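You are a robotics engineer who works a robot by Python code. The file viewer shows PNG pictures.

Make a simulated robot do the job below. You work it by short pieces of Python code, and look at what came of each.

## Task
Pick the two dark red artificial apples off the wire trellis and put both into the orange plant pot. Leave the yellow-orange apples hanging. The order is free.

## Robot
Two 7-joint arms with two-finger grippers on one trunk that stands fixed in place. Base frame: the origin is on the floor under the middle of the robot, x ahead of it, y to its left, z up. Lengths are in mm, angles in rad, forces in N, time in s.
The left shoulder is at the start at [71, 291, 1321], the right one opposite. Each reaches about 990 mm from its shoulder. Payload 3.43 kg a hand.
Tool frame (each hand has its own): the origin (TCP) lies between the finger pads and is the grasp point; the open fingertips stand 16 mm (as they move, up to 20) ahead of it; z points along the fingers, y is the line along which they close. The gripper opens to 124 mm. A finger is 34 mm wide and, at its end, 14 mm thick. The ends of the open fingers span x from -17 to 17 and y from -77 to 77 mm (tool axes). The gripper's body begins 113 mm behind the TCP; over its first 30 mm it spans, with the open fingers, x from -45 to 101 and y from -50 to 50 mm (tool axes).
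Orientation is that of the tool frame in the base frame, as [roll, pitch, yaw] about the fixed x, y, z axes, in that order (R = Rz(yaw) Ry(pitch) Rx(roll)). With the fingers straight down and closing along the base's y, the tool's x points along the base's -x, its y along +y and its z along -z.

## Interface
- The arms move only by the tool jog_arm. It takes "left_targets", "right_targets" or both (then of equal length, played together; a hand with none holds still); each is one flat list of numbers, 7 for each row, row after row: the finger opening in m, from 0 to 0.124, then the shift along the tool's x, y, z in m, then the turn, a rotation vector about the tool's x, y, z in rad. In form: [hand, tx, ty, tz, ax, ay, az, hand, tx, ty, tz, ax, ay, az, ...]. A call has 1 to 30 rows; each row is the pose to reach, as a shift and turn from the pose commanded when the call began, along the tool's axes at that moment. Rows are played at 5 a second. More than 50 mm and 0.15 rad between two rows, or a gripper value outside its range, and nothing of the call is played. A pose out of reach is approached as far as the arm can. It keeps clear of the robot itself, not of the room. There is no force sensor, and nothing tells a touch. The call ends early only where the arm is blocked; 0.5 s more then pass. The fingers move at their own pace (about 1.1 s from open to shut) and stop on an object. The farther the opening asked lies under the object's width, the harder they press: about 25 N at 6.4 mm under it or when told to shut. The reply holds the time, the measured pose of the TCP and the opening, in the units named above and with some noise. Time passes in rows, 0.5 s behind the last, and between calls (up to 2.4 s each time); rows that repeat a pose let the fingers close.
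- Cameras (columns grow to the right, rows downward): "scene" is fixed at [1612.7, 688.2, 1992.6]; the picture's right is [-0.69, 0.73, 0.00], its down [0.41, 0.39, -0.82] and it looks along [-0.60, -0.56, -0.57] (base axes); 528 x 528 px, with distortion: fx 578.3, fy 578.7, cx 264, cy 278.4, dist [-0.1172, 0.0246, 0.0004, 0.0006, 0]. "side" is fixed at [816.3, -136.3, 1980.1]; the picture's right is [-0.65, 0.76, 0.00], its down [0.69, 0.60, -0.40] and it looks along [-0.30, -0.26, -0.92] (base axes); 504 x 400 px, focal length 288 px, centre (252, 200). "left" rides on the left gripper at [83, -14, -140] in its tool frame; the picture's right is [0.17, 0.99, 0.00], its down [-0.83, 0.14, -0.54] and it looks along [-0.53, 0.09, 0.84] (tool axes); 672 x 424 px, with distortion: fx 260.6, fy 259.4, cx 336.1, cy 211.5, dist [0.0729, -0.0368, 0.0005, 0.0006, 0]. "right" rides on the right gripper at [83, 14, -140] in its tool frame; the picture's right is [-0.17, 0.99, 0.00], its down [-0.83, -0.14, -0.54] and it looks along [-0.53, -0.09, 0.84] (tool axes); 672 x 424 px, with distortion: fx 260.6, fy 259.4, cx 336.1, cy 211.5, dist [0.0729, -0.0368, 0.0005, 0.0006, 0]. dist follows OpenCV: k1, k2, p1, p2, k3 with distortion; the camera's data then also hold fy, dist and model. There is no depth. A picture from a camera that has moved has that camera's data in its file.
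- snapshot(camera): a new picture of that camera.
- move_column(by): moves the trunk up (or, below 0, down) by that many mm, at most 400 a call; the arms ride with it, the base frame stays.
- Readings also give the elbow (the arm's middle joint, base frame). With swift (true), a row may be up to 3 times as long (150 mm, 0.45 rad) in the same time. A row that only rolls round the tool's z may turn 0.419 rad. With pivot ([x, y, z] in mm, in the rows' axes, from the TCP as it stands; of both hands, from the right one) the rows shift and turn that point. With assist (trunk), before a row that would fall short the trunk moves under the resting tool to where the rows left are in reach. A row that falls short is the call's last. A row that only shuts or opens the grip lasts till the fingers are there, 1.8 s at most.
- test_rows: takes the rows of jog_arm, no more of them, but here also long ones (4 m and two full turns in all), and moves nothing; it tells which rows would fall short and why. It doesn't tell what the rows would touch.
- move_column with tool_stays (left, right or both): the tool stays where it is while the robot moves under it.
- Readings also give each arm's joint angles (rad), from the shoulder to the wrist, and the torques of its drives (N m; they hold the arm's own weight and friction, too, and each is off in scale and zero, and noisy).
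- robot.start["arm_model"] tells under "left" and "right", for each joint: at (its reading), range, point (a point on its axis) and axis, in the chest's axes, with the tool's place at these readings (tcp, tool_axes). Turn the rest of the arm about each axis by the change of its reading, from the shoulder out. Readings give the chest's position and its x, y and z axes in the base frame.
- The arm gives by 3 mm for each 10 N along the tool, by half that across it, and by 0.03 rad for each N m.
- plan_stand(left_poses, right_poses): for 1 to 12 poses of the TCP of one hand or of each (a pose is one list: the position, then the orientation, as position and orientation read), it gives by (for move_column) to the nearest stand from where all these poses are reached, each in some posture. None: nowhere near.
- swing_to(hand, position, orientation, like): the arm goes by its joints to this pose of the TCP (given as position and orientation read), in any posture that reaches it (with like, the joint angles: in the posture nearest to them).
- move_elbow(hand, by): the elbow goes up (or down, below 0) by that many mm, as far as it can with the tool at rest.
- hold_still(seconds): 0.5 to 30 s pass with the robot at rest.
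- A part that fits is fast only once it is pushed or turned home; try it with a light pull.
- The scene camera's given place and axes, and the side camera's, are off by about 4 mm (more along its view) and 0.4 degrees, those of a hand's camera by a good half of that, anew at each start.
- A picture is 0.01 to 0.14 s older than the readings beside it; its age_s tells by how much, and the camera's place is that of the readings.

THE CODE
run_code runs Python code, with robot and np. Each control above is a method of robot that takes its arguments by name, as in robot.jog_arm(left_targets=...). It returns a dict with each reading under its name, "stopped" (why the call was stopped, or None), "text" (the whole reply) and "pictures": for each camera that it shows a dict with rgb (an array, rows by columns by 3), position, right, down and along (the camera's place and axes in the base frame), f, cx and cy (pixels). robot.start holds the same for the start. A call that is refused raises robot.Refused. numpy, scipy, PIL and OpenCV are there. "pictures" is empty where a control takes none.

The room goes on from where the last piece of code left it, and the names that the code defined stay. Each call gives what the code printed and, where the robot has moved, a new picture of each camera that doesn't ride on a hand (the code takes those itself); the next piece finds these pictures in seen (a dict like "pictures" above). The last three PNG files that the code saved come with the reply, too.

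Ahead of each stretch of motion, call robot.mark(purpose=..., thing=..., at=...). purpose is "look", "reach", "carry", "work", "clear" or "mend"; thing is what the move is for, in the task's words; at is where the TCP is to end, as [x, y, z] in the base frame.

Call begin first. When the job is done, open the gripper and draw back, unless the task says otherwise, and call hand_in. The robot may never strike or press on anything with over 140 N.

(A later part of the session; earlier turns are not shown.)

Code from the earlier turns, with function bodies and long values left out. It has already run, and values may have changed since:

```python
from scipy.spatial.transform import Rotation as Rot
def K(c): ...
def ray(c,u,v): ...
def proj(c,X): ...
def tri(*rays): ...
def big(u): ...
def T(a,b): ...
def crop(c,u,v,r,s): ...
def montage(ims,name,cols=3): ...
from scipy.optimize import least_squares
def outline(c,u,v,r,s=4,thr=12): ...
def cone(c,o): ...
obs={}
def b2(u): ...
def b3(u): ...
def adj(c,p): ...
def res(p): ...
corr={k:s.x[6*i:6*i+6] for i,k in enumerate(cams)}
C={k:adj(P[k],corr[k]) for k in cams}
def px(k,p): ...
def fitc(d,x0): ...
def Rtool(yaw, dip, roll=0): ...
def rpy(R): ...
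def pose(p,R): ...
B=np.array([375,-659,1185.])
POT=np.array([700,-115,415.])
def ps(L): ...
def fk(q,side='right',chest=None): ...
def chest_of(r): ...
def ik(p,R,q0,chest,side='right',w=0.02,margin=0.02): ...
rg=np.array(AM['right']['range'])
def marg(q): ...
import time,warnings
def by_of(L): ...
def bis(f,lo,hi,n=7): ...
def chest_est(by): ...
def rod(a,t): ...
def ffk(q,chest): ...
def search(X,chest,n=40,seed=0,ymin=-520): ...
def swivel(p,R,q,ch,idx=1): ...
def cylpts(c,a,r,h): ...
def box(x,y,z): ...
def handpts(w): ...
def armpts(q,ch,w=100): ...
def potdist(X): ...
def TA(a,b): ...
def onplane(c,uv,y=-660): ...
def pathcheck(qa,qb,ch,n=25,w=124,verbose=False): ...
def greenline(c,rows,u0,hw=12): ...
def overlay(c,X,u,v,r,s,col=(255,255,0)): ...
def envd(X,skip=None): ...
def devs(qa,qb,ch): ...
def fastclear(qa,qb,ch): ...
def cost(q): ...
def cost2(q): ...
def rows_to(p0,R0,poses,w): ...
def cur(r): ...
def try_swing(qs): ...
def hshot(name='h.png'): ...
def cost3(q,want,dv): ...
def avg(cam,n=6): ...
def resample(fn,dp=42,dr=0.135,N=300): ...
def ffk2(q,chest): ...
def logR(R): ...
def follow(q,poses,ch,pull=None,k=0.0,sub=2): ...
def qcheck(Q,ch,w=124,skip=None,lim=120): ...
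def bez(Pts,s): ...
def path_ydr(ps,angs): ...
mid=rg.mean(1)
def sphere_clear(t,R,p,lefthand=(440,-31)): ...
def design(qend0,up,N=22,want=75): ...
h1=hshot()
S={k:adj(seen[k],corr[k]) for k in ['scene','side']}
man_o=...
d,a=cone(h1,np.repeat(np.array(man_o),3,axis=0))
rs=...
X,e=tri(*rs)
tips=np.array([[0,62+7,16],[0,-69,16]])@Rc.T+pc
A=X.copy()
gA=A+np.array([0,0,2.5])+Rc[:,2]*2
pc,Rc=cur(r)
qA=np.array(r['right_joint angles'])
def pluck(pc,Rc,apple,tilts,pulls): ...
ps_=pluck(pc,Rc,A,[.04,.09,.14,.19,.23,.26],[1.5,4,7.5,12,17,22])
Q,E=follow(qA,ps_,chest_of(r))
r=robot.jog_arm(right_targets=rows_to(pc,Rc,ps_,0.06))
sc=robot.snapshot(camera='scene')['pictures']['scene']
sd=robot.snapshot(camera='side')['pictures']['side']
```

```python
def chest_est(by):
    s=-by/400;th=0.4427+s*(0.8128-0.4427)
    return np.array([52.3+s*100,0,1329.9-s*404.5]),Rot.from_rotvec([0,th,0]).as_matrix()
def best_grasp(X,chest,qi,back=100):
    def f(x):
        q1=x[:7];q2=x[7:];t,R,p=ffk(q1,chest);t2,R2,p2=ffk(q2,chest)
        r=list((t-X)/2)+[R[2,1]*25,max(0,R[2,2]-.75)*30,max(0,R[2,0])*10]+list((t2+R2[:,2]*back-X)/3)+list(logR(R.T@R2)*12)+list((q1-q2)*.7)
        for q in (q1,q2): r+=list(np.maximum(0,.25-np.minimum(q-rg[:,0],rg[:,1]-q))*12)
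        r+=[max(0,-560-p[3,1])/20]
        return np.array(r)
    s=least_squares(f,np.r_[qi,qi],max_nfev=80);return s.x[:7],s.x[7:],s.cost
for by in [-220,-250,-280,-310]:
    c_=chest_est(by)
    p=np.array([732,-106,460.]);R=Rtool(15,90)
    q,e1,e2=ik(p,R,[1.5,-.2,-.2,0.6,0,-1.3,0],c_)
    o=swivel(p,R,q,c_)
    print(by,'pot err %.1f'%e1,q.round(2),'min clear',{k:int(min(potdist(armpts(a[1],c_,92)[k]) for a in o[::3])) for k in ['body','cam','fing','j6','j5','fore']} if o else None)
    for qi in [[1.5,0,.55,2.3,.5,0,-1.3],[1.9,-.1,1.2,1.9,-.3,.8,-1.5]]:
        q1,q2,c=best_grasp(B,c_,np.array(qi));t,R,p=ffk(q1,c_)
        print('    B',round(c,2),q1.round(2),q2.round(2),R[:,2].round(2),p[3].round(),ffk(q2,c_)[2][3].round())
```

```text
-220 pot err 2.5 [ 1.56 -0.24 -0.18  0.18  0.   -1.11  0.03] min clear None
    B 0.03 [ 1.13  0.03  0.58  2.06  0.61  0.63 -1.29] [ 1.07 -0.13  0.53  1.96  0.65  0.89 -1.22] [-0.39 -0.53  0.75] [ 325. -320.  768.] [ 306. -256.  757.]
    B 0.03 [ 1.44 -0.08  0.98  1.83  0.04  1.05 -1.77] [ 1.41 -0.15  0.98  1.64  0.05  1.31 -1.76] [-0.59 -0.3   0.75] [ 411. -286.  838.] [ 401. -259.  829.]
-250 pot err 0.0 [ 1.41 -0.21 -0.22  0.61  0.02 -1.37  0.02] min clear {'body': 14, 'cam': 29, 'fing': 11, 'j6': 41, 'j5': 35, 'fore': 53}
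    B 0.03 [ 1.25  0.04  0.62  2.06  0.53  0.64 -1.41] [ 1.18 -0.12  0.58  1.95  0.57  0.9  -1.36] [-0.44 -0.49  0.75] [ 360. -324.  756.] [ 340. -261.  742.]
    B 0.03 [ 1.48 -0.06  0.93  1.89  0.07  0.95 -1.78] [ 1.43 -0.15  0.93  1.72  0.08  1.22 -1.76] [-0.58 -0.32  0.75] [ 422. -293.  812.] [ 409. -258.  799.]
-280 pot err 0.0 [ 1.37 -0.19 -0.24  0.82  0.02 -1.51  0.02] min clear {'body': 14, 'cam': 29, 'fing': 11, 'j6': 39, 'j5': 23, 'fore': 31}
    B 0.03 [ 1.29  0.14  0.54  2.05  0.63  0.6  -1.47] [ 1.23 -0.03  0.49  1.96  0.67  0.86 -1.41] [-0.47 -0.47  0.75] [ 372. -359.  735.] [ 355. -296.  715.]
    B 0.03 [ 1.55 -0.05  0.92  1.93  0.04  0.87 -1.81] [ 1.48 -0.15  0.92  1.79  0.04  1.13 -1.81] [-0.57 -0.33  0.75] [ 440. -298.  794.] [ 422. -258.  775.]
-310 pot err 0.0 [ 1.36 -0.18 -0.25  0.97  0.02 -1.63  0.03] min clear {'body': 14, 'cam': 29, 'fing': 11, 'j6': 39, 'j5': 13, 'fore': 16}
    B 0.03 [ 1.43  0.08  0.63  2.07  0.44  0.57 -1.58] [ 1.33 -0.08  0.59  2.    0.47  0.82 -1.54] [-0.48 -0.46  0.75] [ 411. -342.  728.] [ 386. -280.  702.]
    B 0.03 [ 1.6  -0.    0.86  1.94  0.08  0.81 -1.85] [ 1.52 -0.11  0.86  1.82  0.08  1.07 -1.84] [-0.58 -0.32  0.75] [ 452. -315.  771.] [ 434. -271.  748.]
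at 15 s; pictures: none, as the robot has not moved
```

```python
pc,Rc=cur(r);q=np.array(r['right_joint angles'])
for by in range(-400,-249,25):
    c_=chest_est(by);Q,E=follow(q,[(pc,Rc)]*2,c_);q=Q[-1];print(by,q.round(2),E[-1].round(1),ffk(q,c_)[2][3].round(),qcheck(Q[-1:],c_,76,'A'))
def carry_path(pc,Rc,pend,Rend,ztop=740,out=None):
    # curve to above the pot, then straight down the pot's axis
    top=np.array([pend[0],pend[1],ztop])
    p1=pc+(np.array([10,120,-70.]) if out is None else out)
    ctrl=[pc,p1,top+[0,-20,170],top]
    dv=Rot.from_matrix(Rc.T@Rend).as_rotvec()
    def fn(s):
        return bez(ctrl,s),Rc@Rot.from_rotvec(dv*min(1,s/0.97)).as_matrix()
    return fn,top
for yaw in [0,15,30]:
    Rend=Rtool(yaw,90);pend=np.r_[POT[:2]+32*np.array([np.cos(np.radians(yaw)),np.sin(np.radians(yaw))]),462]
    fn,top=carry_path(pc,Rc,pend,Rend)
    ps_,_=resample(fn,dp=46,dr=.14,N=100);n1=len(ps_)
    ps_+=[(np.r_[pend[:2],z],Rend) for z in (697,655,615,578,545,517,495,478,467,462)]
    Q,E=follow(q,ps_,c_);print(yaw,n1,len(ps_),E.max().round(1),qcheck(Q,c_,76,'A'));print(Q[::4].round(2),Q[-1].round(2))
    print([tuple(ffk(qq,c_)[2][3].round()) for qq in Q[::5]])
```

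```text
-400 [ 1.75  0.76 -0.18  1.99  0.96 -1.03 -0.41] 0.0 [ 414. -551.  768.] {'wire': (56, 'fing', 0)}
-375 [ 1.65  0.76 -0.17  2.01  0.96 -0.98 -0.38] 0.0 [ 396. -551.  776.] {'wire': (56, 'fing', 0)}
-350 [ 1.56  0.76 -0.17  2.01  0.97 -0.94 -0.34] 0.0 [ 379. -551.  786.] {'wire': (56, 'fing', 0)}
-325 [ 1.47  0.75 -0.17  2.01  0.98 -0.89 -0.31] 0.0 [ 361. -550.  797.] {'wire': (56, 'fing', 0)}
-300 [ 1.39  0.75 -0.17  2.01  0.99 -0.84 -0.27] 0.0 [ 344. -549.  809.] {'wire': (56, 'fing', 0)}
-275 [ 1.31  0.74 -0.18  2.    0.99 -0.78 -0.23] 0.0 [ 327. -548.  822.] {'wire': (56, 'fing', 0)}
-250 [ 1.23  0.74 -0.19  1.98  1.   -0.73 -0.19] 0.0 [ 311. -545.  837.] {'wire': (56, 'fing', 0)}
0 17 27 249.7 {'wire': (64, 'fing', 0), 'pot': (15, 'body', 26)}
[[ 1.27  0.69 -0.21  2.05  1.08 -0.88 -0.38]
 [ 1.67 -0.38  0.28  2.19  1.43 -0.76 -1.99]
 [ 1.35 -0.38 -0.03  2.02  1.43 -0.76 -1.64]
 [ 1.31 -0.38 -0.13  1.63  1.43 -1.02 -1.33]
 [ 2.07 -0.4  -0.05  0.08  1.43 -1.57 -1.03]
 [ 1.98 -0.4   1.43  0.4   1.43 -0.18 -1.55]
 [ 1.74 -0.34  0.44  0.06  0.9  -0.85 -0.69]] [ 1.7  -0.33  0.3   0.08  0.77 -0.93 -0.54]
[(np.float64(326.0), np.float64(-530.0), np.float64(833.0)), (np.float64(431.0), np.float64(-152.0), np.float64(866.0)), (np.float64(358.0), np.float64(-143.0), np.float64(790.0)), (np.float64(486.0), np.float64(-141.0), np.float64(1044.0)), (np.float64(486.0), np.float64(-172.0), np.float64(974.0)), (np.float64(462.0), np.float64(-175.0), np.float64(904.0))]
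15 17 27 249.6 {'wire': (63, 'fing', 0), 'pot': (15, 'body', 26)}
[[ 1.25  0.71 -0.2   2.06  1.04 -0.89 -0.34]
 [ 1.57 -0.27  0.2   2.2   1.42 -0.89 -1.93]
 [ 1.29 -0.27 -0.1   2.07  1.42 -0.93 -1.66]
 [ 1.29 -0.27 -0.13  1.73  1.42 -1.27 -1.66]
 [ 2.03 -0.4  -0.19  0.14  1.42 -1.69 -1.26]
 [ 1.53 -0.32 -0.29  0.68  1.24 -1.59 -1.08]
 [ 1.51 -0.35  0.01  0.45  0.78 -1.23 -0.76]] [ 1.53 -0.34  0.04  0.38  0.69 -1.17 -0.68]
[(np.float64(319.0), np.float64(-537.0), np.float64(834.0)), (np.float64(422.0), np.float64(-192.0), np.float64(831.0)), (np.float64(356.0), np.float64(-185.0), np.float64(770.0)), (np.float64(483.0), np.float64(-135.0), np.float64(1043.0)), (np.float64(425.0), np.float64(-162.0), np.float64(851.0)), (np.float64(424.0), np.float64(-162.0), np.float64(849.0))]
30 18 28 246.1 {'wire': (61, 'fing', 0), 'pot': (15, 'body', 27)}
[[ 1.23  0.73 -0.19  2.06  1.   -0.88 -0.29]
 [ 1.65 -0.3   0.3   2.24  1.44 -0.97 -2.13]
 [ 1.33 -0.3  -0.02  2.14  1.44 -0.99 -1.93]
 [ 1.25 -0.3  -0.11  1.87  1.44 -1.22 -1.93]
 [ 2.06 -0.4  -0.37  0.16  1.44 -1.7  -1.46]
 [ 1.58 -0.28 -0.5   0.69  1.41 -1.81 -1.41]
 [ 1.49 -0.36 -0.04  0.53  0.87 -1.29 -1.07]] [ 1.52 -0.35  0.03  0.39  0.69 -1.17 -0.93]
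[(np.float64(311.0), np.float64(-544.0), np.float64(836.0)), (np.float64(434.0), np.float64(-183.0), np.float64(852.0)), (np.float64(360.0), np.float64(-175.0), np.float64(777.0)), (np.float64(438.0), np.float64(-150.0), np.float64(878.0)), (np.float64(437.0), np.float64(-172.0), np.float64(862.0)), (np.float64(418.0), np.float64(-156.0), np.float64(845.0))]
at 15 s; pictures: none, as the robot has not moved
```

```python
robot.mark(purpose="carry",thing="dark red apple (the far one) into the orange plant pot",at=[731,-107,460])
r=robot.move_column(by=150,tool_stays="right")
print(r['text'])
```

```text
time: 17.8
left_position: [423.3, -32.2, 987.2]
left_orientation: [-3.136, -0.269, 3.141]
left_width: 123.7
left_joint angles: [2.836, -0.009, -1.564, 1.656, -1.463, 0.845, -2.993]
left_joint torques: [21.37, 3.46, 8.71, -5.3, 0.12, 0.31, 0.02]
left_elbow: [442.3, 253.8, 1285.9]
right_position: [687.9, -652.0, 1163.4]
right_orientation: [-0.002, 1.166, -0.824]
right_width: 72.4
right_joint angles: [1.243, 0.721, -0.201, 1.941, 0.988, -0.693, -0.166]
right_joint torques: [19.8, 13.58, 6.06, 6.74, -0.53, 0.84, 0.1]
right_elbow: [303.3, -542.0, 842.7]
trunk travel left (down, up): [-225.0, 366.0]
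chest position: [103.9, 0.0, 1087.6]
chest axes: [[0.7748, 0.0, -0.6322], [0.0, 1.0, 0.0], [0.6322, 0.0, 0.7748]]
at 18 s; pictures: scene, side
```

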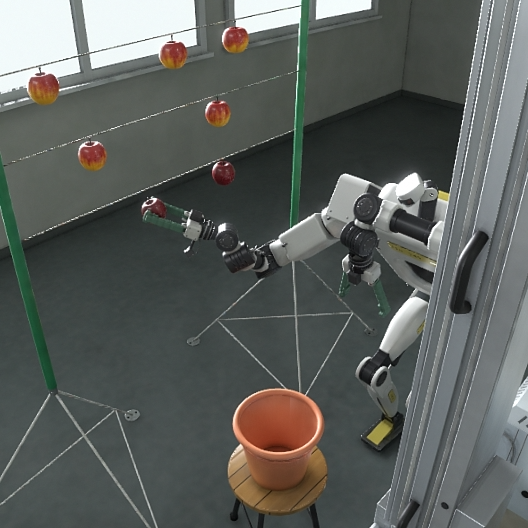

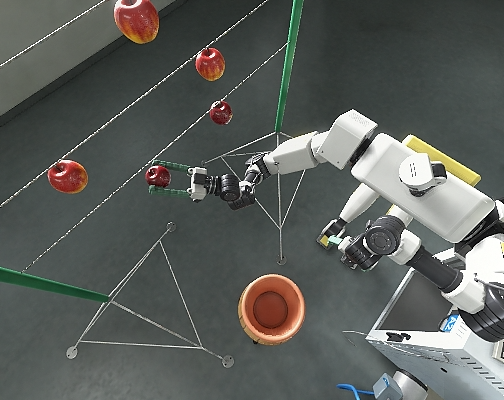

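```python
from scipy.interpolate import BSpline
ch=chest_of(r);pc,Rc=cur(r);qc=np.array(r['right_joint angles'])
# signed distance to the pot wall (solid band around a centre line)
segs=[((93,415),(119,615),5),((119,615),(129,635),5),((129,635),(129.01,635),11)]
def potsd(X):
    rz=np.c_[np.hypot(X[:,0]-POT[0],X[:,1]-POT[1]),X[:,2]];d=np.full(len(X),1e9)
    for a,b,w in segs:
        a=np.array(a,float);b=np.array(b,float);u=b-a;s=np.clip((rz-a)@u/(u@u),0,1)
        d=np.minimum(d,np.linalg.norm(rz-a-s[:,None]*u,axis=1)-w)
    return d
def hand_spheres(w,apple):
    L=[((sx*9,sy*(w/2+7),z),10) for sx in(-1,1) for sy in(-1,1) for z in(10,-20)]
    L+=[((sx*9,sy*(w/4+22),-65),12) for sx in(-1,1) for sy in(-1,1)]
    L+=[((x,y,z),15) for x in(-30,30) for y in(-36,36) for z in(-126,-152)]
    L+=[((88,y,z),17) for y in(2,28) for z in(-135,-155)]
    L+=[((0,0,-190),45)]
    if apple: L+=[((0,0,0),41)]
    return np.array([a for a,_ in L],float),np.array([b for _,b in L],float)
def all_spheres(t,R,p,ax,HS):
    c=[p[5]+ax[5]*25,p[5]-ax[5]*25,p[4]+ax[4]*25,p[4]-ax[4]*25,p[4]*.75+p[3]*.25,p[4]*.5+p[3]*.5,p[4]*.25+p[3]*.75,p[3]]
    return np.r_[HS[0]@R.T+t,c],np.r_[HS[1],[48,48,56,56,48,45,48,72]]
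def mkspline(Pq):
    n=len(Pq);k=3;return BSpline(np.r_[np.zeros(k),np.linspace(0,1,n-k+1),np.ones(k)],Pq,k)
LH=np.array([[423,-32-69,995],[423,-32+69,995],[440,-32-55,1060],[460,-32,1130],[480,-32,1220]],float);LHr=np.array([22,22,25,65,60.])
def design2(qs,init,endres,HS,obst,N=26,nfev=30,wantpot=35,pot_apples=(),ramp0=None):
    ss=np.linspace(0,1,N+1);m=len(init)
    def f(x):
        sp=mkspline(np.r_[[qs],x.reshape(m,7)]);Qs=sp(ss);r=[];prev=None
        for i,q in enumerate(Qs):
            t,R,p,ax=ffk2(q,ch)
            if prev is not None:
                dq=q-prev[2];J=np.r_[np.cross(ax,t-p).T/1000,ax.T*.3];n=np.linalg.svd(J)[2][-1]
                r+=list((t-prev[0])/45)+list(logR(prev[1].T@R)/0.14)+list(dq/0.35)+[abs(n@dq)/0.05]
                c,rad=all_spheres(t,R,p,ax,HS)
                wp=np.interp(c[:,2],[450,520,640,700],[14,22,25,wantpot]);wp[-8:]=40
                r+=list(np.maximum(0,wp-(potsd(c)-rad))/5)
                for oc,orad,want in obst:
                    r.append(np.max(np.maximum(0,want-(np.linalg.norm(c-oc,axis=1)-rad-orad)))/6)
                r.append(np.max(np.maximum(0,28-(np.hypot(c[:,1]+660,c[:,2]-1238)-rad)))/6)
                r.append(np.max(np.maximum(0,50-(np.linalg.norm(c[:,None]-LH[None],axis=2)-rad[:,None]-LHr[None])))/8)
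                r+=list(np.maximum(0,.15-np.minimum(q-rg[:,0],rg[:,1]-q))*15)
            prev=(t,R,q)
        return np.r_[r,endres(t,R,q)]
    s=least_squares(f,np.array(init).ravel(),max_nfev=nfev,diff_step=1e-4)
    return np.r_[[qs],s.x.reshape(m,7)],s.cost
HSa=hand_spheres(88,True)
def end1(t,R,q):
    e=t[:2]-POT[:2]
    return np.r_[(t[2]-460)/.5,(np.linalg.norm(e)-32)/1,(e@R[:2,1])/2,max(0,.45-q[3])*30,max(0,abs(q[4])-.6)*5]
pend=np.array([731,-107,460.])
qe,_,_=ik(pend,Rtool(10,86),[1.4,-.2,-.2,.6,0,-1.3,0],ch)
qm,_,_=ik(np.array([705,-115,580.]),Rtool(10,78),qe,ch)
qn,_,_=ik(np.array([715,-130,760.]),Rtool(0,55),qm,ch)
qo,_,_=ik(np.array([740,-350,900.]),Rtool(-10,20),qn,ch)
print(qe,qm,qn,qo)
t0=time.time()
Pq,c=design2(qc,[(qc+qo)/2,qo,qn,qm,qe],end1,HSa,[(B,43,60)],nfev=25)
sp=mkspline(Pq);print(c,time.time()-t0);print(Pq.round(2))
ps_,sk=resample(lambda s:ffk(sp(s),ch)[:2],dp=46,dr=.14,N=120)
Q,E=follow(qc,ps_,ch);print(len(ps_),E.max(),qcheck(Q,ch,88,'A'))
for i,(p,R) in enumerate(ps_):
    t,R_,pp,ax=ffk2(Q[i],ch);c,rad=all_spheres(t,R_,pp,ax,HSa);d=potsd(c)-rad
    print(i,p.round(),R[:,2].round(2),Q[i].round(2),'pot hand %.0f arm %.0f'%(d[:-8].min(),d[-8:].min()))
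```

```text
[ 1.394 -0.205 -0.218  0.625  0.065 -1.289  0.06 ] [ 1.166 -0.122 -0.312  1.358  0.08  -1.646  0.083] [ 1.218  0.075 -0.535  1.853  0.138 -1.75   0.404] [ 1.09   0.535 -0.384  2.162  0.307 -1.314  0.409]
15.492871696383668 9.270326614379883
[[ 1.24  0.72 -0.2   1.94  0.99 -0.69 -0.17]
 [ 1.13  0.7  -0.22  2.08  0.89 -0.91 -0.09]
 [ 1.08  0.59 -0.33  2.21  0.81 -1.24 -0.17]
 [ 1.27  0.12 -0.69  1.87  0.75 -1.82 -0.03]
 [ 1.21 -0.27 -0.36  1.12  0.69 -1.56 -0.21]
 [ 1.49 -0.26 -0.07  0.44  0.32 -1.24  0.01]]
21 0.004652841729246499 {'wire': (84, 'fing', 0), 'pot': (13, 'fing', 20)}
0 [ 701. -624. 1131.] [ 0.71 -0.63  0.31] [ 1.2   0.71 -0.21  1.99  0.95 -0.78 -0.14] pot hand 435 arm 355
1 [ 711. -595. 1098.] [ 0.78 -0.59  0.22] [ 1.17  0.69 -0.23  2.04  0.92 -0.86 -0.13] pot hand 402 arm 341
2 [ 719. -566. 1065.] [ 0.83 -0.54  0.13] [ 1.14  0.67 -0.25  2.08  0.89 -0.95 -0.12] pot hand 371 arm 327
3 [ 726. -537. 1033.] [ 0.87 -0.49  0.04] [ 1.12  0.65 -0.27  2.11  0.87 -1.03 -0.12] pot hand 342 arm 313
4 [ 731. -507. 1001.] [ 0.9  -0.44 -0.06] [ 1.12  0.62 -0.3   2.12  0.85 -1.1  -0.13] pot hand 315 arm 298
5 [ 736. -476.  969.] [ 0.91 -0.39 -0.16] [ 1.12  0.58 -0.33  2.13  0.84 -1.18 -0.13] pot hand 287 arm 284
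6 [ 740. -444.  939.] [ 0.91 -0.34 -0.25] [ 1.12  0.54 -0.36  2.12  0.83 -1.25 -0.14] pot hand 261 arm 269
7 [ 743. -410.  909.] [ 0.9  -0.28 -0.34] [ 1.13  0.49 -0.4   2.11  0.82 -1.32 -0.14] pot hand 236 arm 254
8 [ 745. -376.  881.] [ 0.88 -0.23 -0.43] [ 1.15  0.45 -0.44  2.09  0.82 -1.39 -0.14] pot hand 214 arm 239
9 [ 746. -341.  854.] [ 0.84 -0.18 -0.51] [ 1.16  0.4  -0.47  2.05  0.82 -1.45 -0.13] pot hand 189 arm 225
10 [ 746. -305.  827.] [ 0.8  -0.13 -0.59] [ 1.18  0.35 -0.51  2.01  0.81 -1.51 -0.12] pot hand 151 arm 211
11 [ 745. -269.  801.] [ 0.75 -0.08 -0.66] [ 1.2   0.29 -0.54  1.96  0.81 -1.57 -0.12] pot hand 117 arm 197
12 [ 744. -234.  774.] [ 0.68 -0.04 -0.73] [ 1.21  0.22 -0.56  1.89  0.8  -1.61 -0.11] pot hand 87 arm 183
13 [ 742. -200.  746.] [ 0.61 -0.01 -0.79] [ 1.22  0.15 -0.56  1.8   0.79 -1.65 -0.11] pot hand 64 arm 169
14 [ 741. -169.  714.] [ 0.53  0.01 -0.85] [ 1.23  0.07 -0.55  1.69  0.78 -1.66 -0.12] pot hand 44 arm 153
15 [ 739. -144.  677.] [ 0.44  0.03 -0.9 ] [ 1.24 -0.01 -0.52  1.56  0.76 -1.66 -0.14] pot hand 28 arm 134
16 [ 738. -127.  636.] [ 0.35  0.03 -0.94] [ 1.24 -0.09 -0.47  1.4   0.73 -1.63 -0.16] pot hand 28 arm 112
17 [ 738. -118.  593.] [ 0.26  0.02 -0.97] [ 1.26 -0.16 -0.4   1.22  0.69 -1.57 -0.17] pot hand 29 arm 88
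18 [ 737. -116.  548.] [ 0.17  0.   -0.99] [ 1.3  -0.22 -0.32  1.02  0.63 -1.49 -0.16] pot hand 23 arm 65
19 [ 735. -119.  504.] [ 0.09 -0.01 -1.  ] [ 1.37 -0.25 -0.2   0.78  0.55 -1.39 -0.14] pot hand 20 arm 46
20 [ 732. -118.  460.] [ 0.01  0.03 -1.  ] [ 1.5  -0.27 -0.04  0.42  0.37 -1.22 -0.05] pot hand 17 arm 38
at 18 s; pictures: none, as the robot has not moved
```

```python
def slow_end(sp,ch,zs,dp=46,dr=.14):
    fn=lambda s:ffk(sp(s),ch)[:2]
    sg=np.linspace(0,1,400);zz=np.array([fn(s)[0][2] for s in sg])
    s_of=lambda z: float(np.interp(-z,-zz[200:],sg[200:]))
    s0=s_of(zs[0]);ps,_=resample(lambda u:fn(u*s0),dp=dp,dr=dr,N=120)
    return ps+[fn(s_of(z)) for z in zs[1:]]
ps_=slow_end(sp,ch,[690,655,620,587,556,528,504,485,472,466])
print(len(ps_))
for nm,pull,k in [('none',None,0),('mid',mid,.05),('mid',mid,.2)]:
    Q,E=follow(qc,ps_,ch,pull,k);dd=[]
    for q in Q:
        c,rad=all_spheres(*ffk2(q,ch),HSa);dd.append((potsd(c)-rad)[-8:].min())
    print(nm,E.max().round(1),Q[-1].round(2),min(dd))
rows=rows_to(pc,Rc,ps_,0.06)
tt=robot.test_rows(right_targets=rows)['text'];print(tt)
if tt.startswith('every'):
    robot.mark(purpose="carry",thing="dark red apple (the far one) into the orange plant pot",at=[732,-118,460])
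    r=robot.jog_arm(right_targets=rows);print(r['text']);h4=hshot();pathIn=ps_
```

```text
25
none 0.0 [ 1.47 -0.27 -0.07  0.49  0.4  -1.25 -0.06] 37.82372176574259
mid 0.0 [ 1.45 -0.23 -0.13  0.54  0.25 -1.3   0.1 ] 34.08553968626693
mid 0.0 [ 1.44 -0.21 -0.17  0.57  0.09 -1.32  0.26] 31.250618232849362
every row is in reach
time: 23.1
left_position: [423.2, -32.2, 987.7]
left_orientation: [-3.136, -0.268, 3.141]
left_width: 123.7
left_joint angles: [2.838, -0.009, -1.562, 1.656, -1.464, 0.845, -2.991]
left_joint torques: [20.43, 4.06, 8.36, -5.12, 0.17, 0.18, -0.01]
left_elbow: [438.2, 254.3, 1282.0]
right_position: [731.7, -114.9, 469.3]
right_orientation: [3.118, 0.019, 3.062]
right_width: 72.4
right_joint angles: [1.447, -0.26, -0.105, 0.55, 0.367, -1.297, -0.024]
right_joint torques: [25.83, -5.8, -1.22, 10.3, -0.34, -0.34, 0.06]
right_elbow: [398.9, -189.0, 829.6]
right joints allow a turn about the tool's z of: [3.316, -4.014]
trunk travel left (down, up): [-225.0, 366.0]
chest position: [104.1, 0.0, 1087.3]
chest axes: [[0.7746, 0.0, -0.6325], [0.0, 1.0, 0.0], [0.6325, 0.0, 0.7746]]
at 23 s; pictures: scene, side, h.png
```

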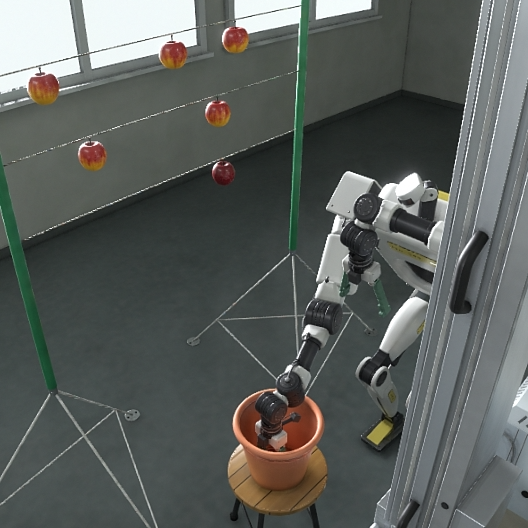

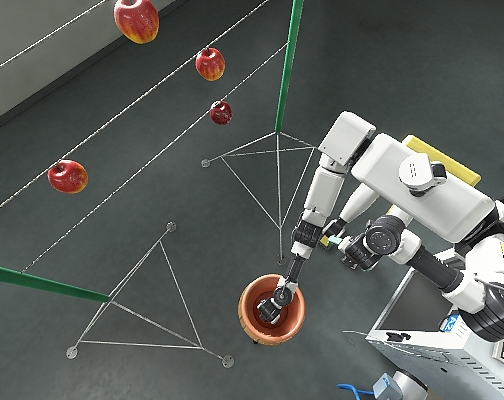

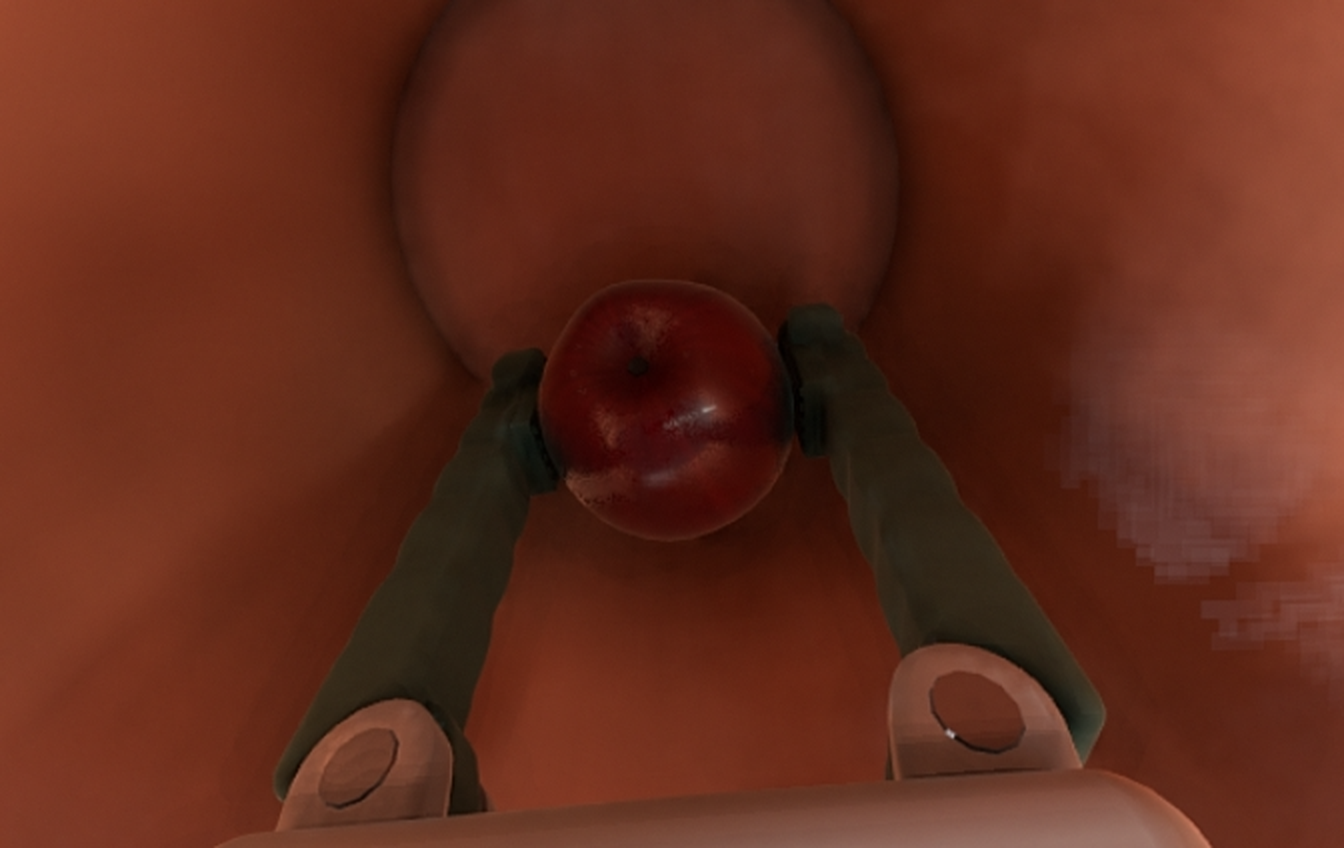

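```python
ring=[b2(p) for p in [(446,5),(412,70),(393,150),(394,210),(412,290),(445,345),(475,375),(838,5),(875,65),(897,140),(898,200),(885,270),(862,322)]]
Rh=[ray(h4,*p) for p in ring]
old={'scene':[(370,405),(300,421),(440,421)],'side':[(965,375),(1100,226),(1238,375),(1105,524)],'left':[(277,1050),(410,1177),(320,1143),(500,1147)],'right':[(1175,1020),(1000,1187)]}
Ro=[ray(C[k],*px(k,p)) for k,L in old.items() for p in L]
def f(q,Rs): return np.array([np.linalg.norm((o+dd*(q[2]-o[2])/dd[2])[:2]-q[:2])-q[3] for o,dd in Rs])
s=least_squares(lambda q:np.r_[f(q,Rh)/.7,f(q,Ro)/1.5],[700,-115,417,88]);print(s.x,s.fun.round(1))
s=least_squares(lambda q:f(np.r_[q,88.],Rh),[700,-115,417]);print(s.x,s.fun.round(1))
ap=[b2(p) for p in [(539,400),(555,345),(600,293),(660,280),(720,292),(770,335),(793,400),(780,470),(735,522),(670,541),(600,519),(555,468)]]
d,a=cone(h4,np.repeat(np.array(ap),3,axis=0));pc,Rc=cur(r)
for dia in (75,77,79): X=h4['position']+d*dia/2/np.sin(a);print(dia,X,(X-pc)@Rc)
```

```text
[ 699.903 -113.872  410.144   90.007] [ 1.3 -0.2 -0.9 -1.1  0.8  0.3 -1.7  1.6  1.1  0.4 -1.  -1.6 -2.1  1.9 -0.4  1.  -1.  -2.3 -2.7  1.1  0.3  2.2  3.   2.1  0.7  1. ]
[ 697.691 -113.433  413.61 ] [ 0.2 -0.6 -0.8 -0.7  1.   0.9 -0.2  0.6  0.5  0.3 -0.3 -0.4 -0.5]
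75 [ 727.279 -115.412  474.534] [ 4.266 -0.736 -5.335]
77 [ 729.439 -115.906  471.005] [ 2.141 -1.141 -1.773]
79 [ 731.598 -116.4    467.475] [ 0.017 -1.546  1.789]
at 23 s; pictures: none, as the robot has not moved
```

```python
POT=np.array([699.,-114.,412.])
pl_=[(pc+np.array([-.5,0,-8]),Rc),(pc+np.array([-1,0,-14]),Rc)]+[(pc+np.array([-1,0,-17]),Rc)]*2
qc=np.array(r['right_joint angles']);Q,E=follow(qc,pl_,ch);c,rad=all_spheres(*ffk2(Q[-1],ch),HSa);d=potsd(c)-rad
print(Q[-1],E.max(),d[:-8].min(),d[-8:].min())
rows=rows_to(pc,Rc,pl_,[.06,.06,.06,.09])
tt=robot.test_rows(right_targets=rows)['text'];print(tt)
if tt.startswith('every'):
    robot.mark(purpose="carry",thing="dark red apple (the far one) onto the floor of the orange plant pot",at=[731,-115,452])
    r=robot.jog_arm(right_targets=rows);print(r['text']);h5=hshot()
```

```text
[ 1.496 -0.259 -0.069  0.407  0.307 -1.202  0.026] 1.0157512932802536e-05 14.693469192342999 30.623279918642794
every row is in reach
time: 24.2
left_position: [423.2, -32.2, 987.7]
left_orientation: [-3.136, -0.268, 3.141]
left_width: 123.7
left_joint angles: [2.838, -0.009, -1.562, 1.656, -1.464, 0.845, -2.991]
left_joint torques: [20.91, 3.73, 8.41, -5.24, 0.15, 0.23, 0.01]
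left_elbow: [438.2, 254.3, 1282.0]
right_position: [728.6, -116.1, 453.6]
right_orientation: [3.118, 0.019, 3.064]
right_width: 89.6
right_joint angles: [1.478, -0.26, -0.079, 0.443, 0.323, -1.222, 0.012]
right_joint torques: [26.63, -4.36, -1.09, 9.92, -0.19, -0.35, 0.07]
right_elbow: [406.3, -188.9, 836.6]
right joints allow a turn about the tool's z of: [3.142, -3.84]
trunk travel left (down, up): [-225.0, 366.0]
chest position: [104.0, 0.0, 1087.3]
chest axes: [[0.7746, 0.0, -0.6324], [0.0, 1.0, 0.0], [0.6324, 0.0, 0.7746]]
at 24 s; pictures: scene, side, h.png
```

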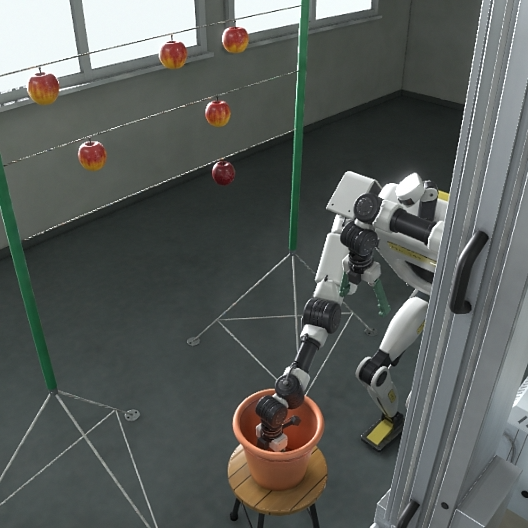

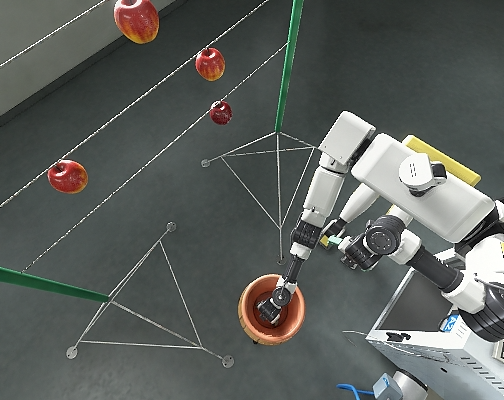

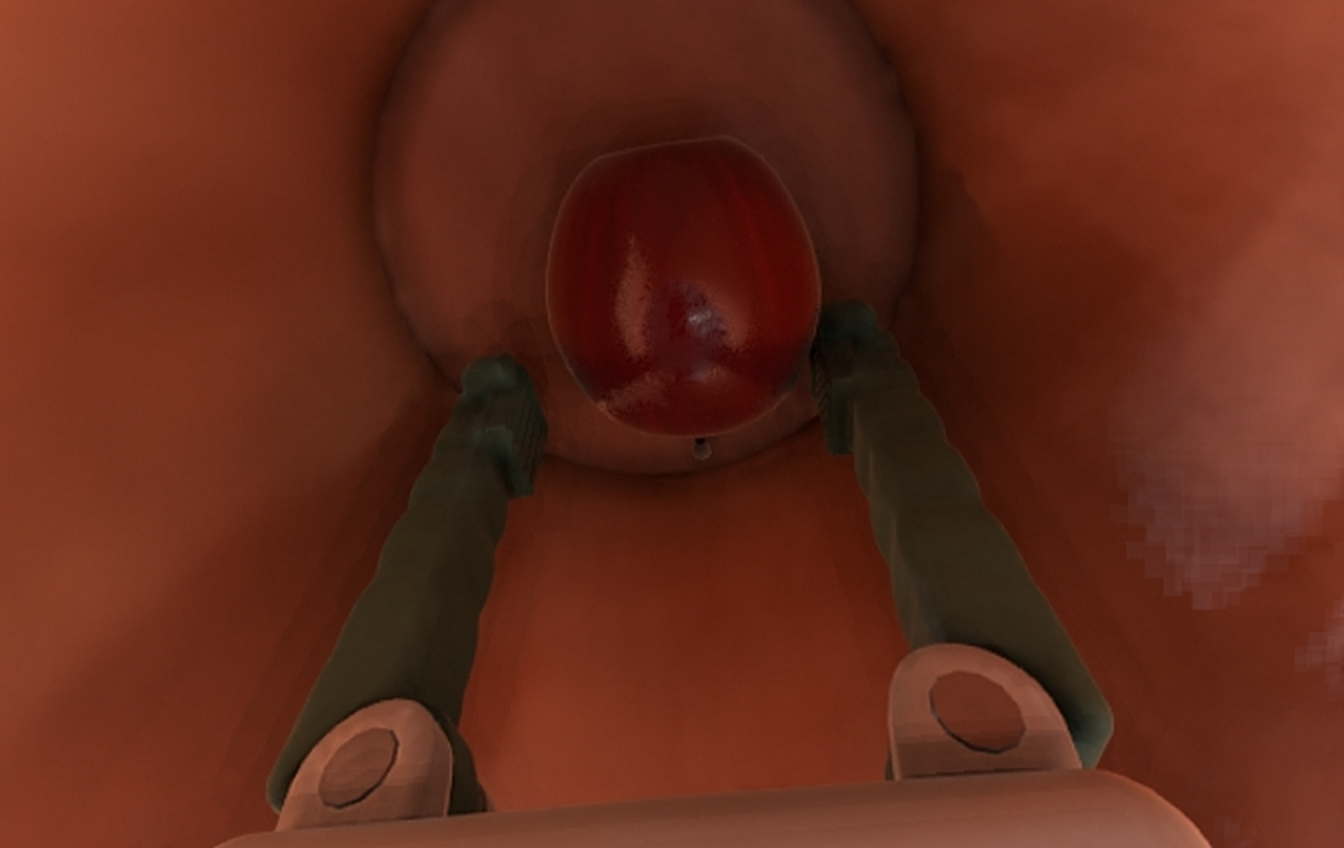

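```python
ch=chest_of(r);pc,Rc=cur(r);qc=np.array(r['right_joint angles'])
B=np.array([376.,-659.5,1184.])
HS0=hand_spheres(96,False)
q1,q2,c=best_grasp(B,ch,np.array([1.25,.04,.62,2.06,.53,.64,-1.41]));print(q1,q2,c)
def end2(t,R,q):
    qg,_=None,None
    return np.r_[(t+R[:,2]*105-B)/1.5,R[2,1]*40,max(0,R[2,2]-.72)*40,max(0,q[3]-2.15)*30,max(0,R[2,0])*10]
qm,_,_=ik(np.array([735,-116,560.]),Rtool(0,79),qc,ch)
qn,_,_=ik(np.array([735,-150,740.]),Rtool(0,55),qm,ch)
qo=(qn+q2)/2
t0=time.time()
Pq,c=design2(qc,[qm,qn,qo,(qo+q2)/2,q2],end2,HS0,[(B,43,45)],nfev=25,N=28)
sp=mkspline(Pq);print(c,time.time()-t0);print(Pq.round(2))
ps_,sk=resample(lambda s:ffk(sp(s),ch)[:2],dp=46,dr=.14,N=120)
Q,E=follow(qc,ps_,ch);print(len(ps_),E.max(),qcheck(Q,ch,96,'A'))
for i,(p,R) in enumerate(ps_):
    t,R_,pp,ax=ffk2(Q[i],ch);c,rad=all_spheres(t,R_,pp,ax,HS0);d=potsd(c)-rad
    print(i,p.round(),R[:,2].round(2),Q[i].round(2),pp[3].round(),'pot hand %.0f arm %.0f'%(d[:-8].min(),d[-8:].min()),'rot %.2f'%np.linalg.norm(logR(Rc.T@R)))
```

```text
[ 1.23   0.037  0.594  2.042  0.569  0.636 -1.356] [ 1.166 -0.123  0.549  1.941  0.608  0.895 -1.297] 0.028086409775926094
21.992683616375967 9.59456491470337
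[[ 1.48 -0.26 -0.08  0.44  0.32 -1.22  0.01]
 [ 1.23 -0.24 -0.26  1.19  0.57 -1.73 -0.19]
 [ 0.89  0.05 -0.62  2.15  0.6  -1.19  0.02]
 [ 0.43  0.3  -0.35  2.24  1.17 -0.19 -0.66]
 [ 0.79  0.06 -0.27  2.32  1.3   0.38 -1.06]
 [ 0.91  0.31 -0.03  2.16  1.32  0.51 -1.05]]
25 0.001801947542071685 {'wire': (114, 'fing', 24), 'B': (56, 'fing', 24), 'pot': (14, 'fing', 0)}
0 [ 731. -117.  498.] [ 0.06  0.03 -1.  ] [ 1.37 -0.25 -0.16  0.77  0.47 -1.4  -0.11] [ 379. -190.  807.] pot hand 18 arm 46 rot 0.04
1 [ 733. -117.  543.] [ 0.18  0.05 -0.98] [ 1.26 -0.22 -0.25  1.07  0.56 -1.49 -0.16] [ 350. -200.  778.] pot hand 22 arm 59 rot 0.16
2 [ 732. -119.  580.] [ 0.31  0.07 -0.95] [ 1.18 -0.18 -0.32  1.31  0.61 -1.49 -0.17] [ 325. -213.  757.] pot hand 25 arm 70 rot 0.30
3 [ 731. -123.  610.] [ 0.44  0.08 -0.9 ] [ 1.11 -0.14 -0.37  1.48  0.64 -1.46 -0.18] [ 302. -227.  741.] pot hand 26 arm 81 rot 0.44
4 [ 728. -130.  639.] [ 0.56  0.08 -0.83] [ 1.04 -0.1  -0.41  1.63  0.66 -1.39 -0.18] [ 281. -240.  728.] pot hand 26 arm 93 rot 0.57
5 [ 723. -139.  667.] [ 0.67  0.07 -0.74] [ 0.98 -0.06 -0.44  1.76  0.67 -1.3  -0.18] [ 259. -253.  717.] pot hand 26 arm 107 rot 0.71
6 [ 717. -154.  694.] [ 0.76  0.06 -0.65] [ 0.92 -0.02 -0.46  1.88  0.69 -1.2  -0.18] [ 236. -268.  707.] pot hand 31 arm 121 rot 0.85
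7 [ 707. -177.  718.] [ 0.84  0.02 -0.54] [ 0.85  0.03 -0.48  1.98  0.71 -1.08 -0.18] [ 212. -287.  700.] pot hand 45 arm 137 rot 0.98
8 [ 694. -209.  740.] [ 0.9  -0.04 -0.43] [ 0.79  0.09 -0.5   2.06  0.77 -0.96 -0.2 ] [ 190. -311.  695.] pot hand 68 arm 153 rot 1.11
9 [ 680. -248.  758.] [ 0.94 -0.12 -0.33] [ 0.74  0.14 -0.5   2.12  0.84 -0.83 -0.25] [ 169. -329.  694.] pot hand 77 arm 168 rot 1.22
10 [ 665. -288.  775.] [ 0.95 -0.21 -0.24] [ 0.69  0.17 -0.49  2.16  0.9  -0.71 -0.32] [ 151. -342.  693.] pot hand 90 arm 181 rot 1.32
11 [ 650. -327.  791.] [ 0.94 -0.31 -0.15] [ 0.66  0.2  -0.48  2.19  0.96 -0.59 -0.39] [ 137. -351.  694.] pot hand 109 arm 191 rot 1.41
12 [ 635. -364.  809.] [ 0.91 -0.4  -0.07] [ 0.63  0.21 -0.45  2.21  1.02 -0.48 -0.46] [ 127. -357.  694.] pot hand 132 arm 198 rot 1.50
13 [ 618. -397.  829.] [ 0.87 -0.49  0.02] [ 0.61  0.22 -0.43  2.22  1.07 -0.38 -0.53] [ 120. -361.  695.] pot hand 156 arm 204 rot 1.59
14 [ 600. -426.  851.] [ 0.82 -0.57  0.11] [ 0.6   0.22 -0.41  2.23  1.11 -0.28 -0.6 ] [ 117. -362.  695.] pot hand 182 arm 207 rot 1.69
15 [ 582. -451.  877.] [ 0.75 -0.63  0.19] [ 0.6   0.21 -0.39  2.25  1.15 -0.18 -0.67] [ 119. -361.  695.] pot hand 206 arm 209 rot 1.78
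16 [ 563. -471.  904.] [ 0.67 -0.69  0.28] [ 0.62  0.2  -0.37  2.26  1.19 -0.08 -0.74] [ 124. -358.  694.] pot hand 229 arm 210 rot 1.88
17 [ 543. -488.  932.] [ 0.57 -0.74  0.35] [ 0.64  0.19 -0.35  2.27  1.23  0.02 -0.8 ] [ 134. -354.  694.] pot hand 252 arm 210 rot 1.98
18 [ 522. -503.  960.] [ 0.46 -0.78  0.42] [ 0.68  0.18 -0.33  2.27  1.26  0.11 -0.86] [ 146. -351.  694.] pot hand 275 arm 210 rot 2.08
19 [ 500. -517.  986.] [ 0.34 -0.8   0.49] [ 0.71  0.18 -0.3   2.27  1.29  0.2  -0.92] [ 161. -350.  695.] pot hand 294 arm 211 rot 2.18
20 [ 479. -530. 1011.] [ 0.22 -0.81  0.54] [ 0.76  0.18 -0.27  2.27  1.31  0.28 -0.97] [ 177. -353.  698.] pot hand 309 arm 213 rot 2.28
21 [ 458. -544. 1036.] [ 0.1  -0.8   0.59] [ 0.8   0.2  -0.23  2.25  1.33  0.35 -1.  ] [ 194. -360.  702.] pot hand 327 arm 217 rot 2.38
22 [ 439. -558. 1059.] [-0.02 -0.77  0.64] [ 0.84  0.23 -0.18  2.23  1.35  0.41 -1.03] [ 209. -373.  708.] pot hand 346 arm 225 rot 2.48
23 [ 420. -574. 1083.] [-0.13 -0.72  0.68] [ 0.88  0.27 -0.12  2.2   1.36  0.46 -1.04] [ 223. -391.  716.] pot hand 370 arm 238 rot 2.58
24 [ 401. -591. 1108.] [-0.23 -0.65  0.72] [ 0.92  0.33 -0.06  2.16  1.36  0.5  -1.04] [ 234. -415.  727.] pot hand 399 arm 257 rot 2.69
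at 24 s; pictures: none, as the robot has not moved
```

```python
pe,Re=ps_[-1]
fin=[(pe+(B+Re[:,2]*2+[0,0,2]-pe)*s,Re) for s in (.35,.7,1)]
Q2,E2=follow(Q[-1],fin+pluck(fin[-1][0],Re,B,[.09,.18,.26],[4,12,22]),ch);print(Q2.round(2),E2.round(1),qcheck(Q2[:3],ch,110,'B'),qcheck(Q2[2:],ch,80,'B'))
W=[.09]*8+[.10,.11,.12]+[.124]*(len(ps_)-11)
tt=robot.test_rows(right_targets=rows_to(pc,Rc,ps_+fin,W+[.124]*3))['text'];print(tt)
if tt.startswith('every'):
    robot.mark(purpose="reach",thing="dark red apple (the near one)",at=[376,-660,1186])
    r=robot.jog_arm(right_targets=rows_to(pc,Rc,ps_,W));print(r['text']);h6=hshot()
```

```text
[[ 0.94  0.4  -0.    2.18  1.34  0.4  -1.07]
 [ 0.96  0.46  0.05  2.2   1.31  0.31 -1.08]
 [ 0.98  0.52  0.11  2.2   1.29  0.22 -1.09]
 [ 1.05  0.46  0.07  2.22  1.32  0.21 -1.16]
 [ 1.12  0.4   0.04  2.24  1.35  0.21 -1.23]
 [ 1.18  0.35  0.02  2.25  1.39  0.22 -1.28]] [0. 0. 0. 0. 0. 0.] {'wire': (31, 'fing', 2)} {'wire': (28, 'fing', 0)}
every row is in reach
time: 30.6
left_position: [423.2, -32.2, 987.7]
left_orientation: [-3.136, -0.268, 3.141]
left_width: 123.7
left_joint angles: [2.838, -0.009, -1.562, 1.656, -1.464, 0.845, -2.991]
left_joint torques: [21.01, 3.42, 8.02, -5.41, 0.02, 0.28, -0.07]
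left_elbow: [442.3, 256.2, 1286.2]
right_position: [399.0, -588.8, 1105.6]
right_orientation: [0.008, 0.765, -1.908]
right_width: 123.6
right_joint angles: [0.906, 0.201, 0.061, 2.169, 1.18, 0.545, -1.059]
right_joint torques: [13.43, 7.24, 0.6, 7.83, -1.77, 0.08, 0.07]
right_elbow: [230.6, -371.3, 712.3]
right joints allow a turn about the tool's z of: [4.014, -1.92]
trunk travel left (down, up): [-225.0, 366.0]
chest position: [104.0, 0.0, 1087.3]
chest axes: [[0.7746, 0.0, -0.6324], [0.0, 1.0, 0.0], [0.6324, 0.0, 0.7746]]
at 31 s; pictures: scene, side, h.png
```

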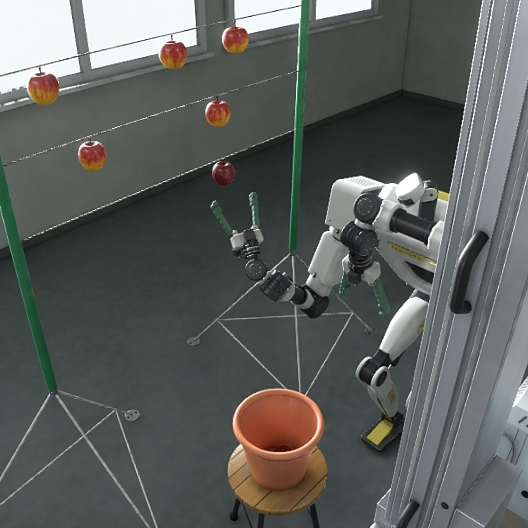

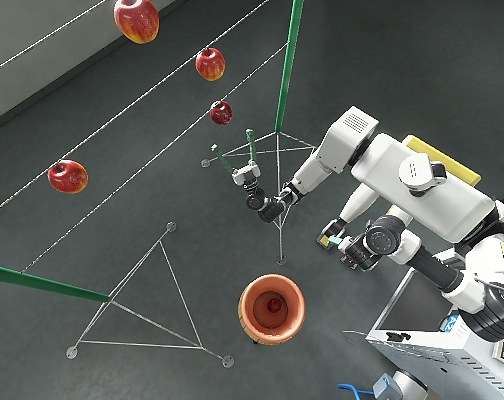

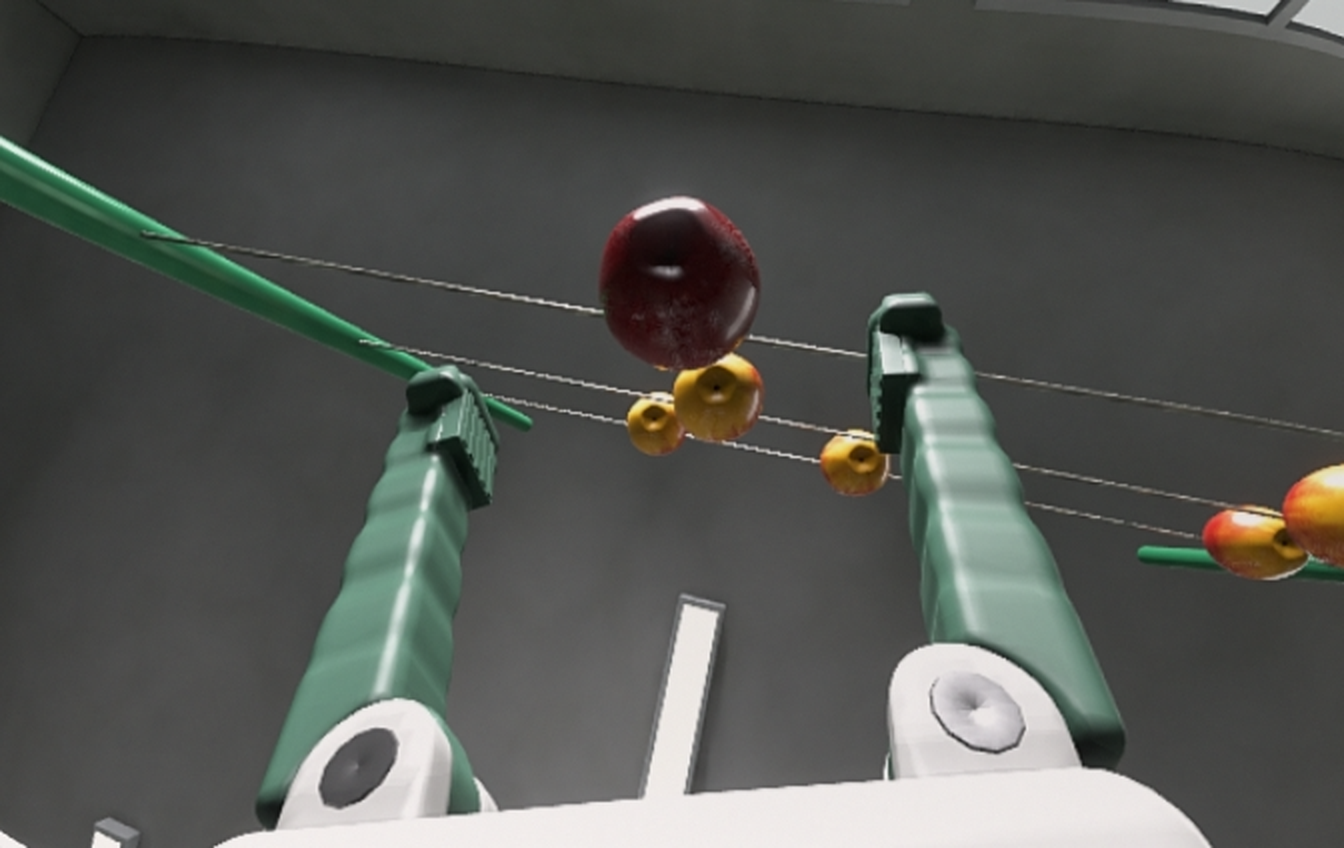

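```python
pc,Rc=cur(r);ch=chest_of(r)
man_o=[b2(p) for p in [(599,285),(606,245),(630,213),(655,200),(685,196),(715,207),(742,238),(760,280),(755,320),(735,350),(690,370),(650,362),(615,332)]]
d,a=cone(h6,np.repeat(np.array(man_o),3,axis=0))
rs=[(h6['position'],d),ray(C['scene'],*obs[('B','scene')]),ray(C['side'],*obs[('B','side')]),ray(C['right'],*obs[('B','right')])]
X,e=tri(*rs);print(X,np.round(e,1),'diam',2*np.linalg.norm(X-h6['position'])*np.sin(a),'tool',(X-pc)@Rc)
assert np.linalg.norm(X-B)<8
B=X.copy();gB=B+np.array([0,0,2.5])+Rc[:,2]*2
ps_=[(pc+(gB-pc)*s,Rc) for s in (0.25,0.55,0.8,0.94,1,1,1)]
robot.mark(purpose="reach",thing="dark red apple (the near one)",at=[round(float(a)) for a in gB])
r=robot.jog_arm(right_targets=rows_to(pc,Rc,ps_,[.124,.124,.122,.116,.108,.104,.06]))
print(r['text']);h7=hshot()
sc=robot.snapshot(camera='scene')['pictures']['scene'];sd=avg('side',4)
montage([crop(sc,225,180,45,8),crop(sd,225,120,45,8),crop(sd,272,309,36,10)],'m.png',3)
```

```text
[ 375.533 -661.117 1184.331] [1.8 2.4 1.3 1.2] diam 78.35226029643346 tool [  0.307   2.656 109.416]
time: 33.0
left_position: [423.2, -32.3, 987.7]
left_orientation: [-3.136, -0.268, 3.141]
left_width: 123.7
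left_joint angles: [2.838, -0.009, -1.562, 1.656, -1.464, 0.845, -2.991]
left_joint torques: [20.76, 4.04, 8.32, -4.99, 0.14, 0.2, 0.0]
left_elbow: [442.0, 253.2, 1287.5]
right_position: [374.2, -663.4, 1189.4]
right_orientation: [0.004, 0.767, -1.912]
right_width: 76.2
right_joint angles: [1.009, 0.384, 0.227, 2.204, 1.105, 0.25, -1.107]
right_joint torques: [14.62, 11.78, 1.13, 6.12, -2.0, 0.21, 0.1]
right_elbow: [261.1, -440.2, 748.0]
right joints allow a turn about the tool's z of: [4.189, -1.92]
trunk travel left (down, up): [-225.0, 366.0]
chest position: [104.0, -0.1, 1087.3]
chest axes: [[0.7746, 0.0, -0.6324], [0.0, 1.0, 0.0001], [0.6324, 0.0, 0.7746]]
at 33 s; pictures: scene, side, h.png
```

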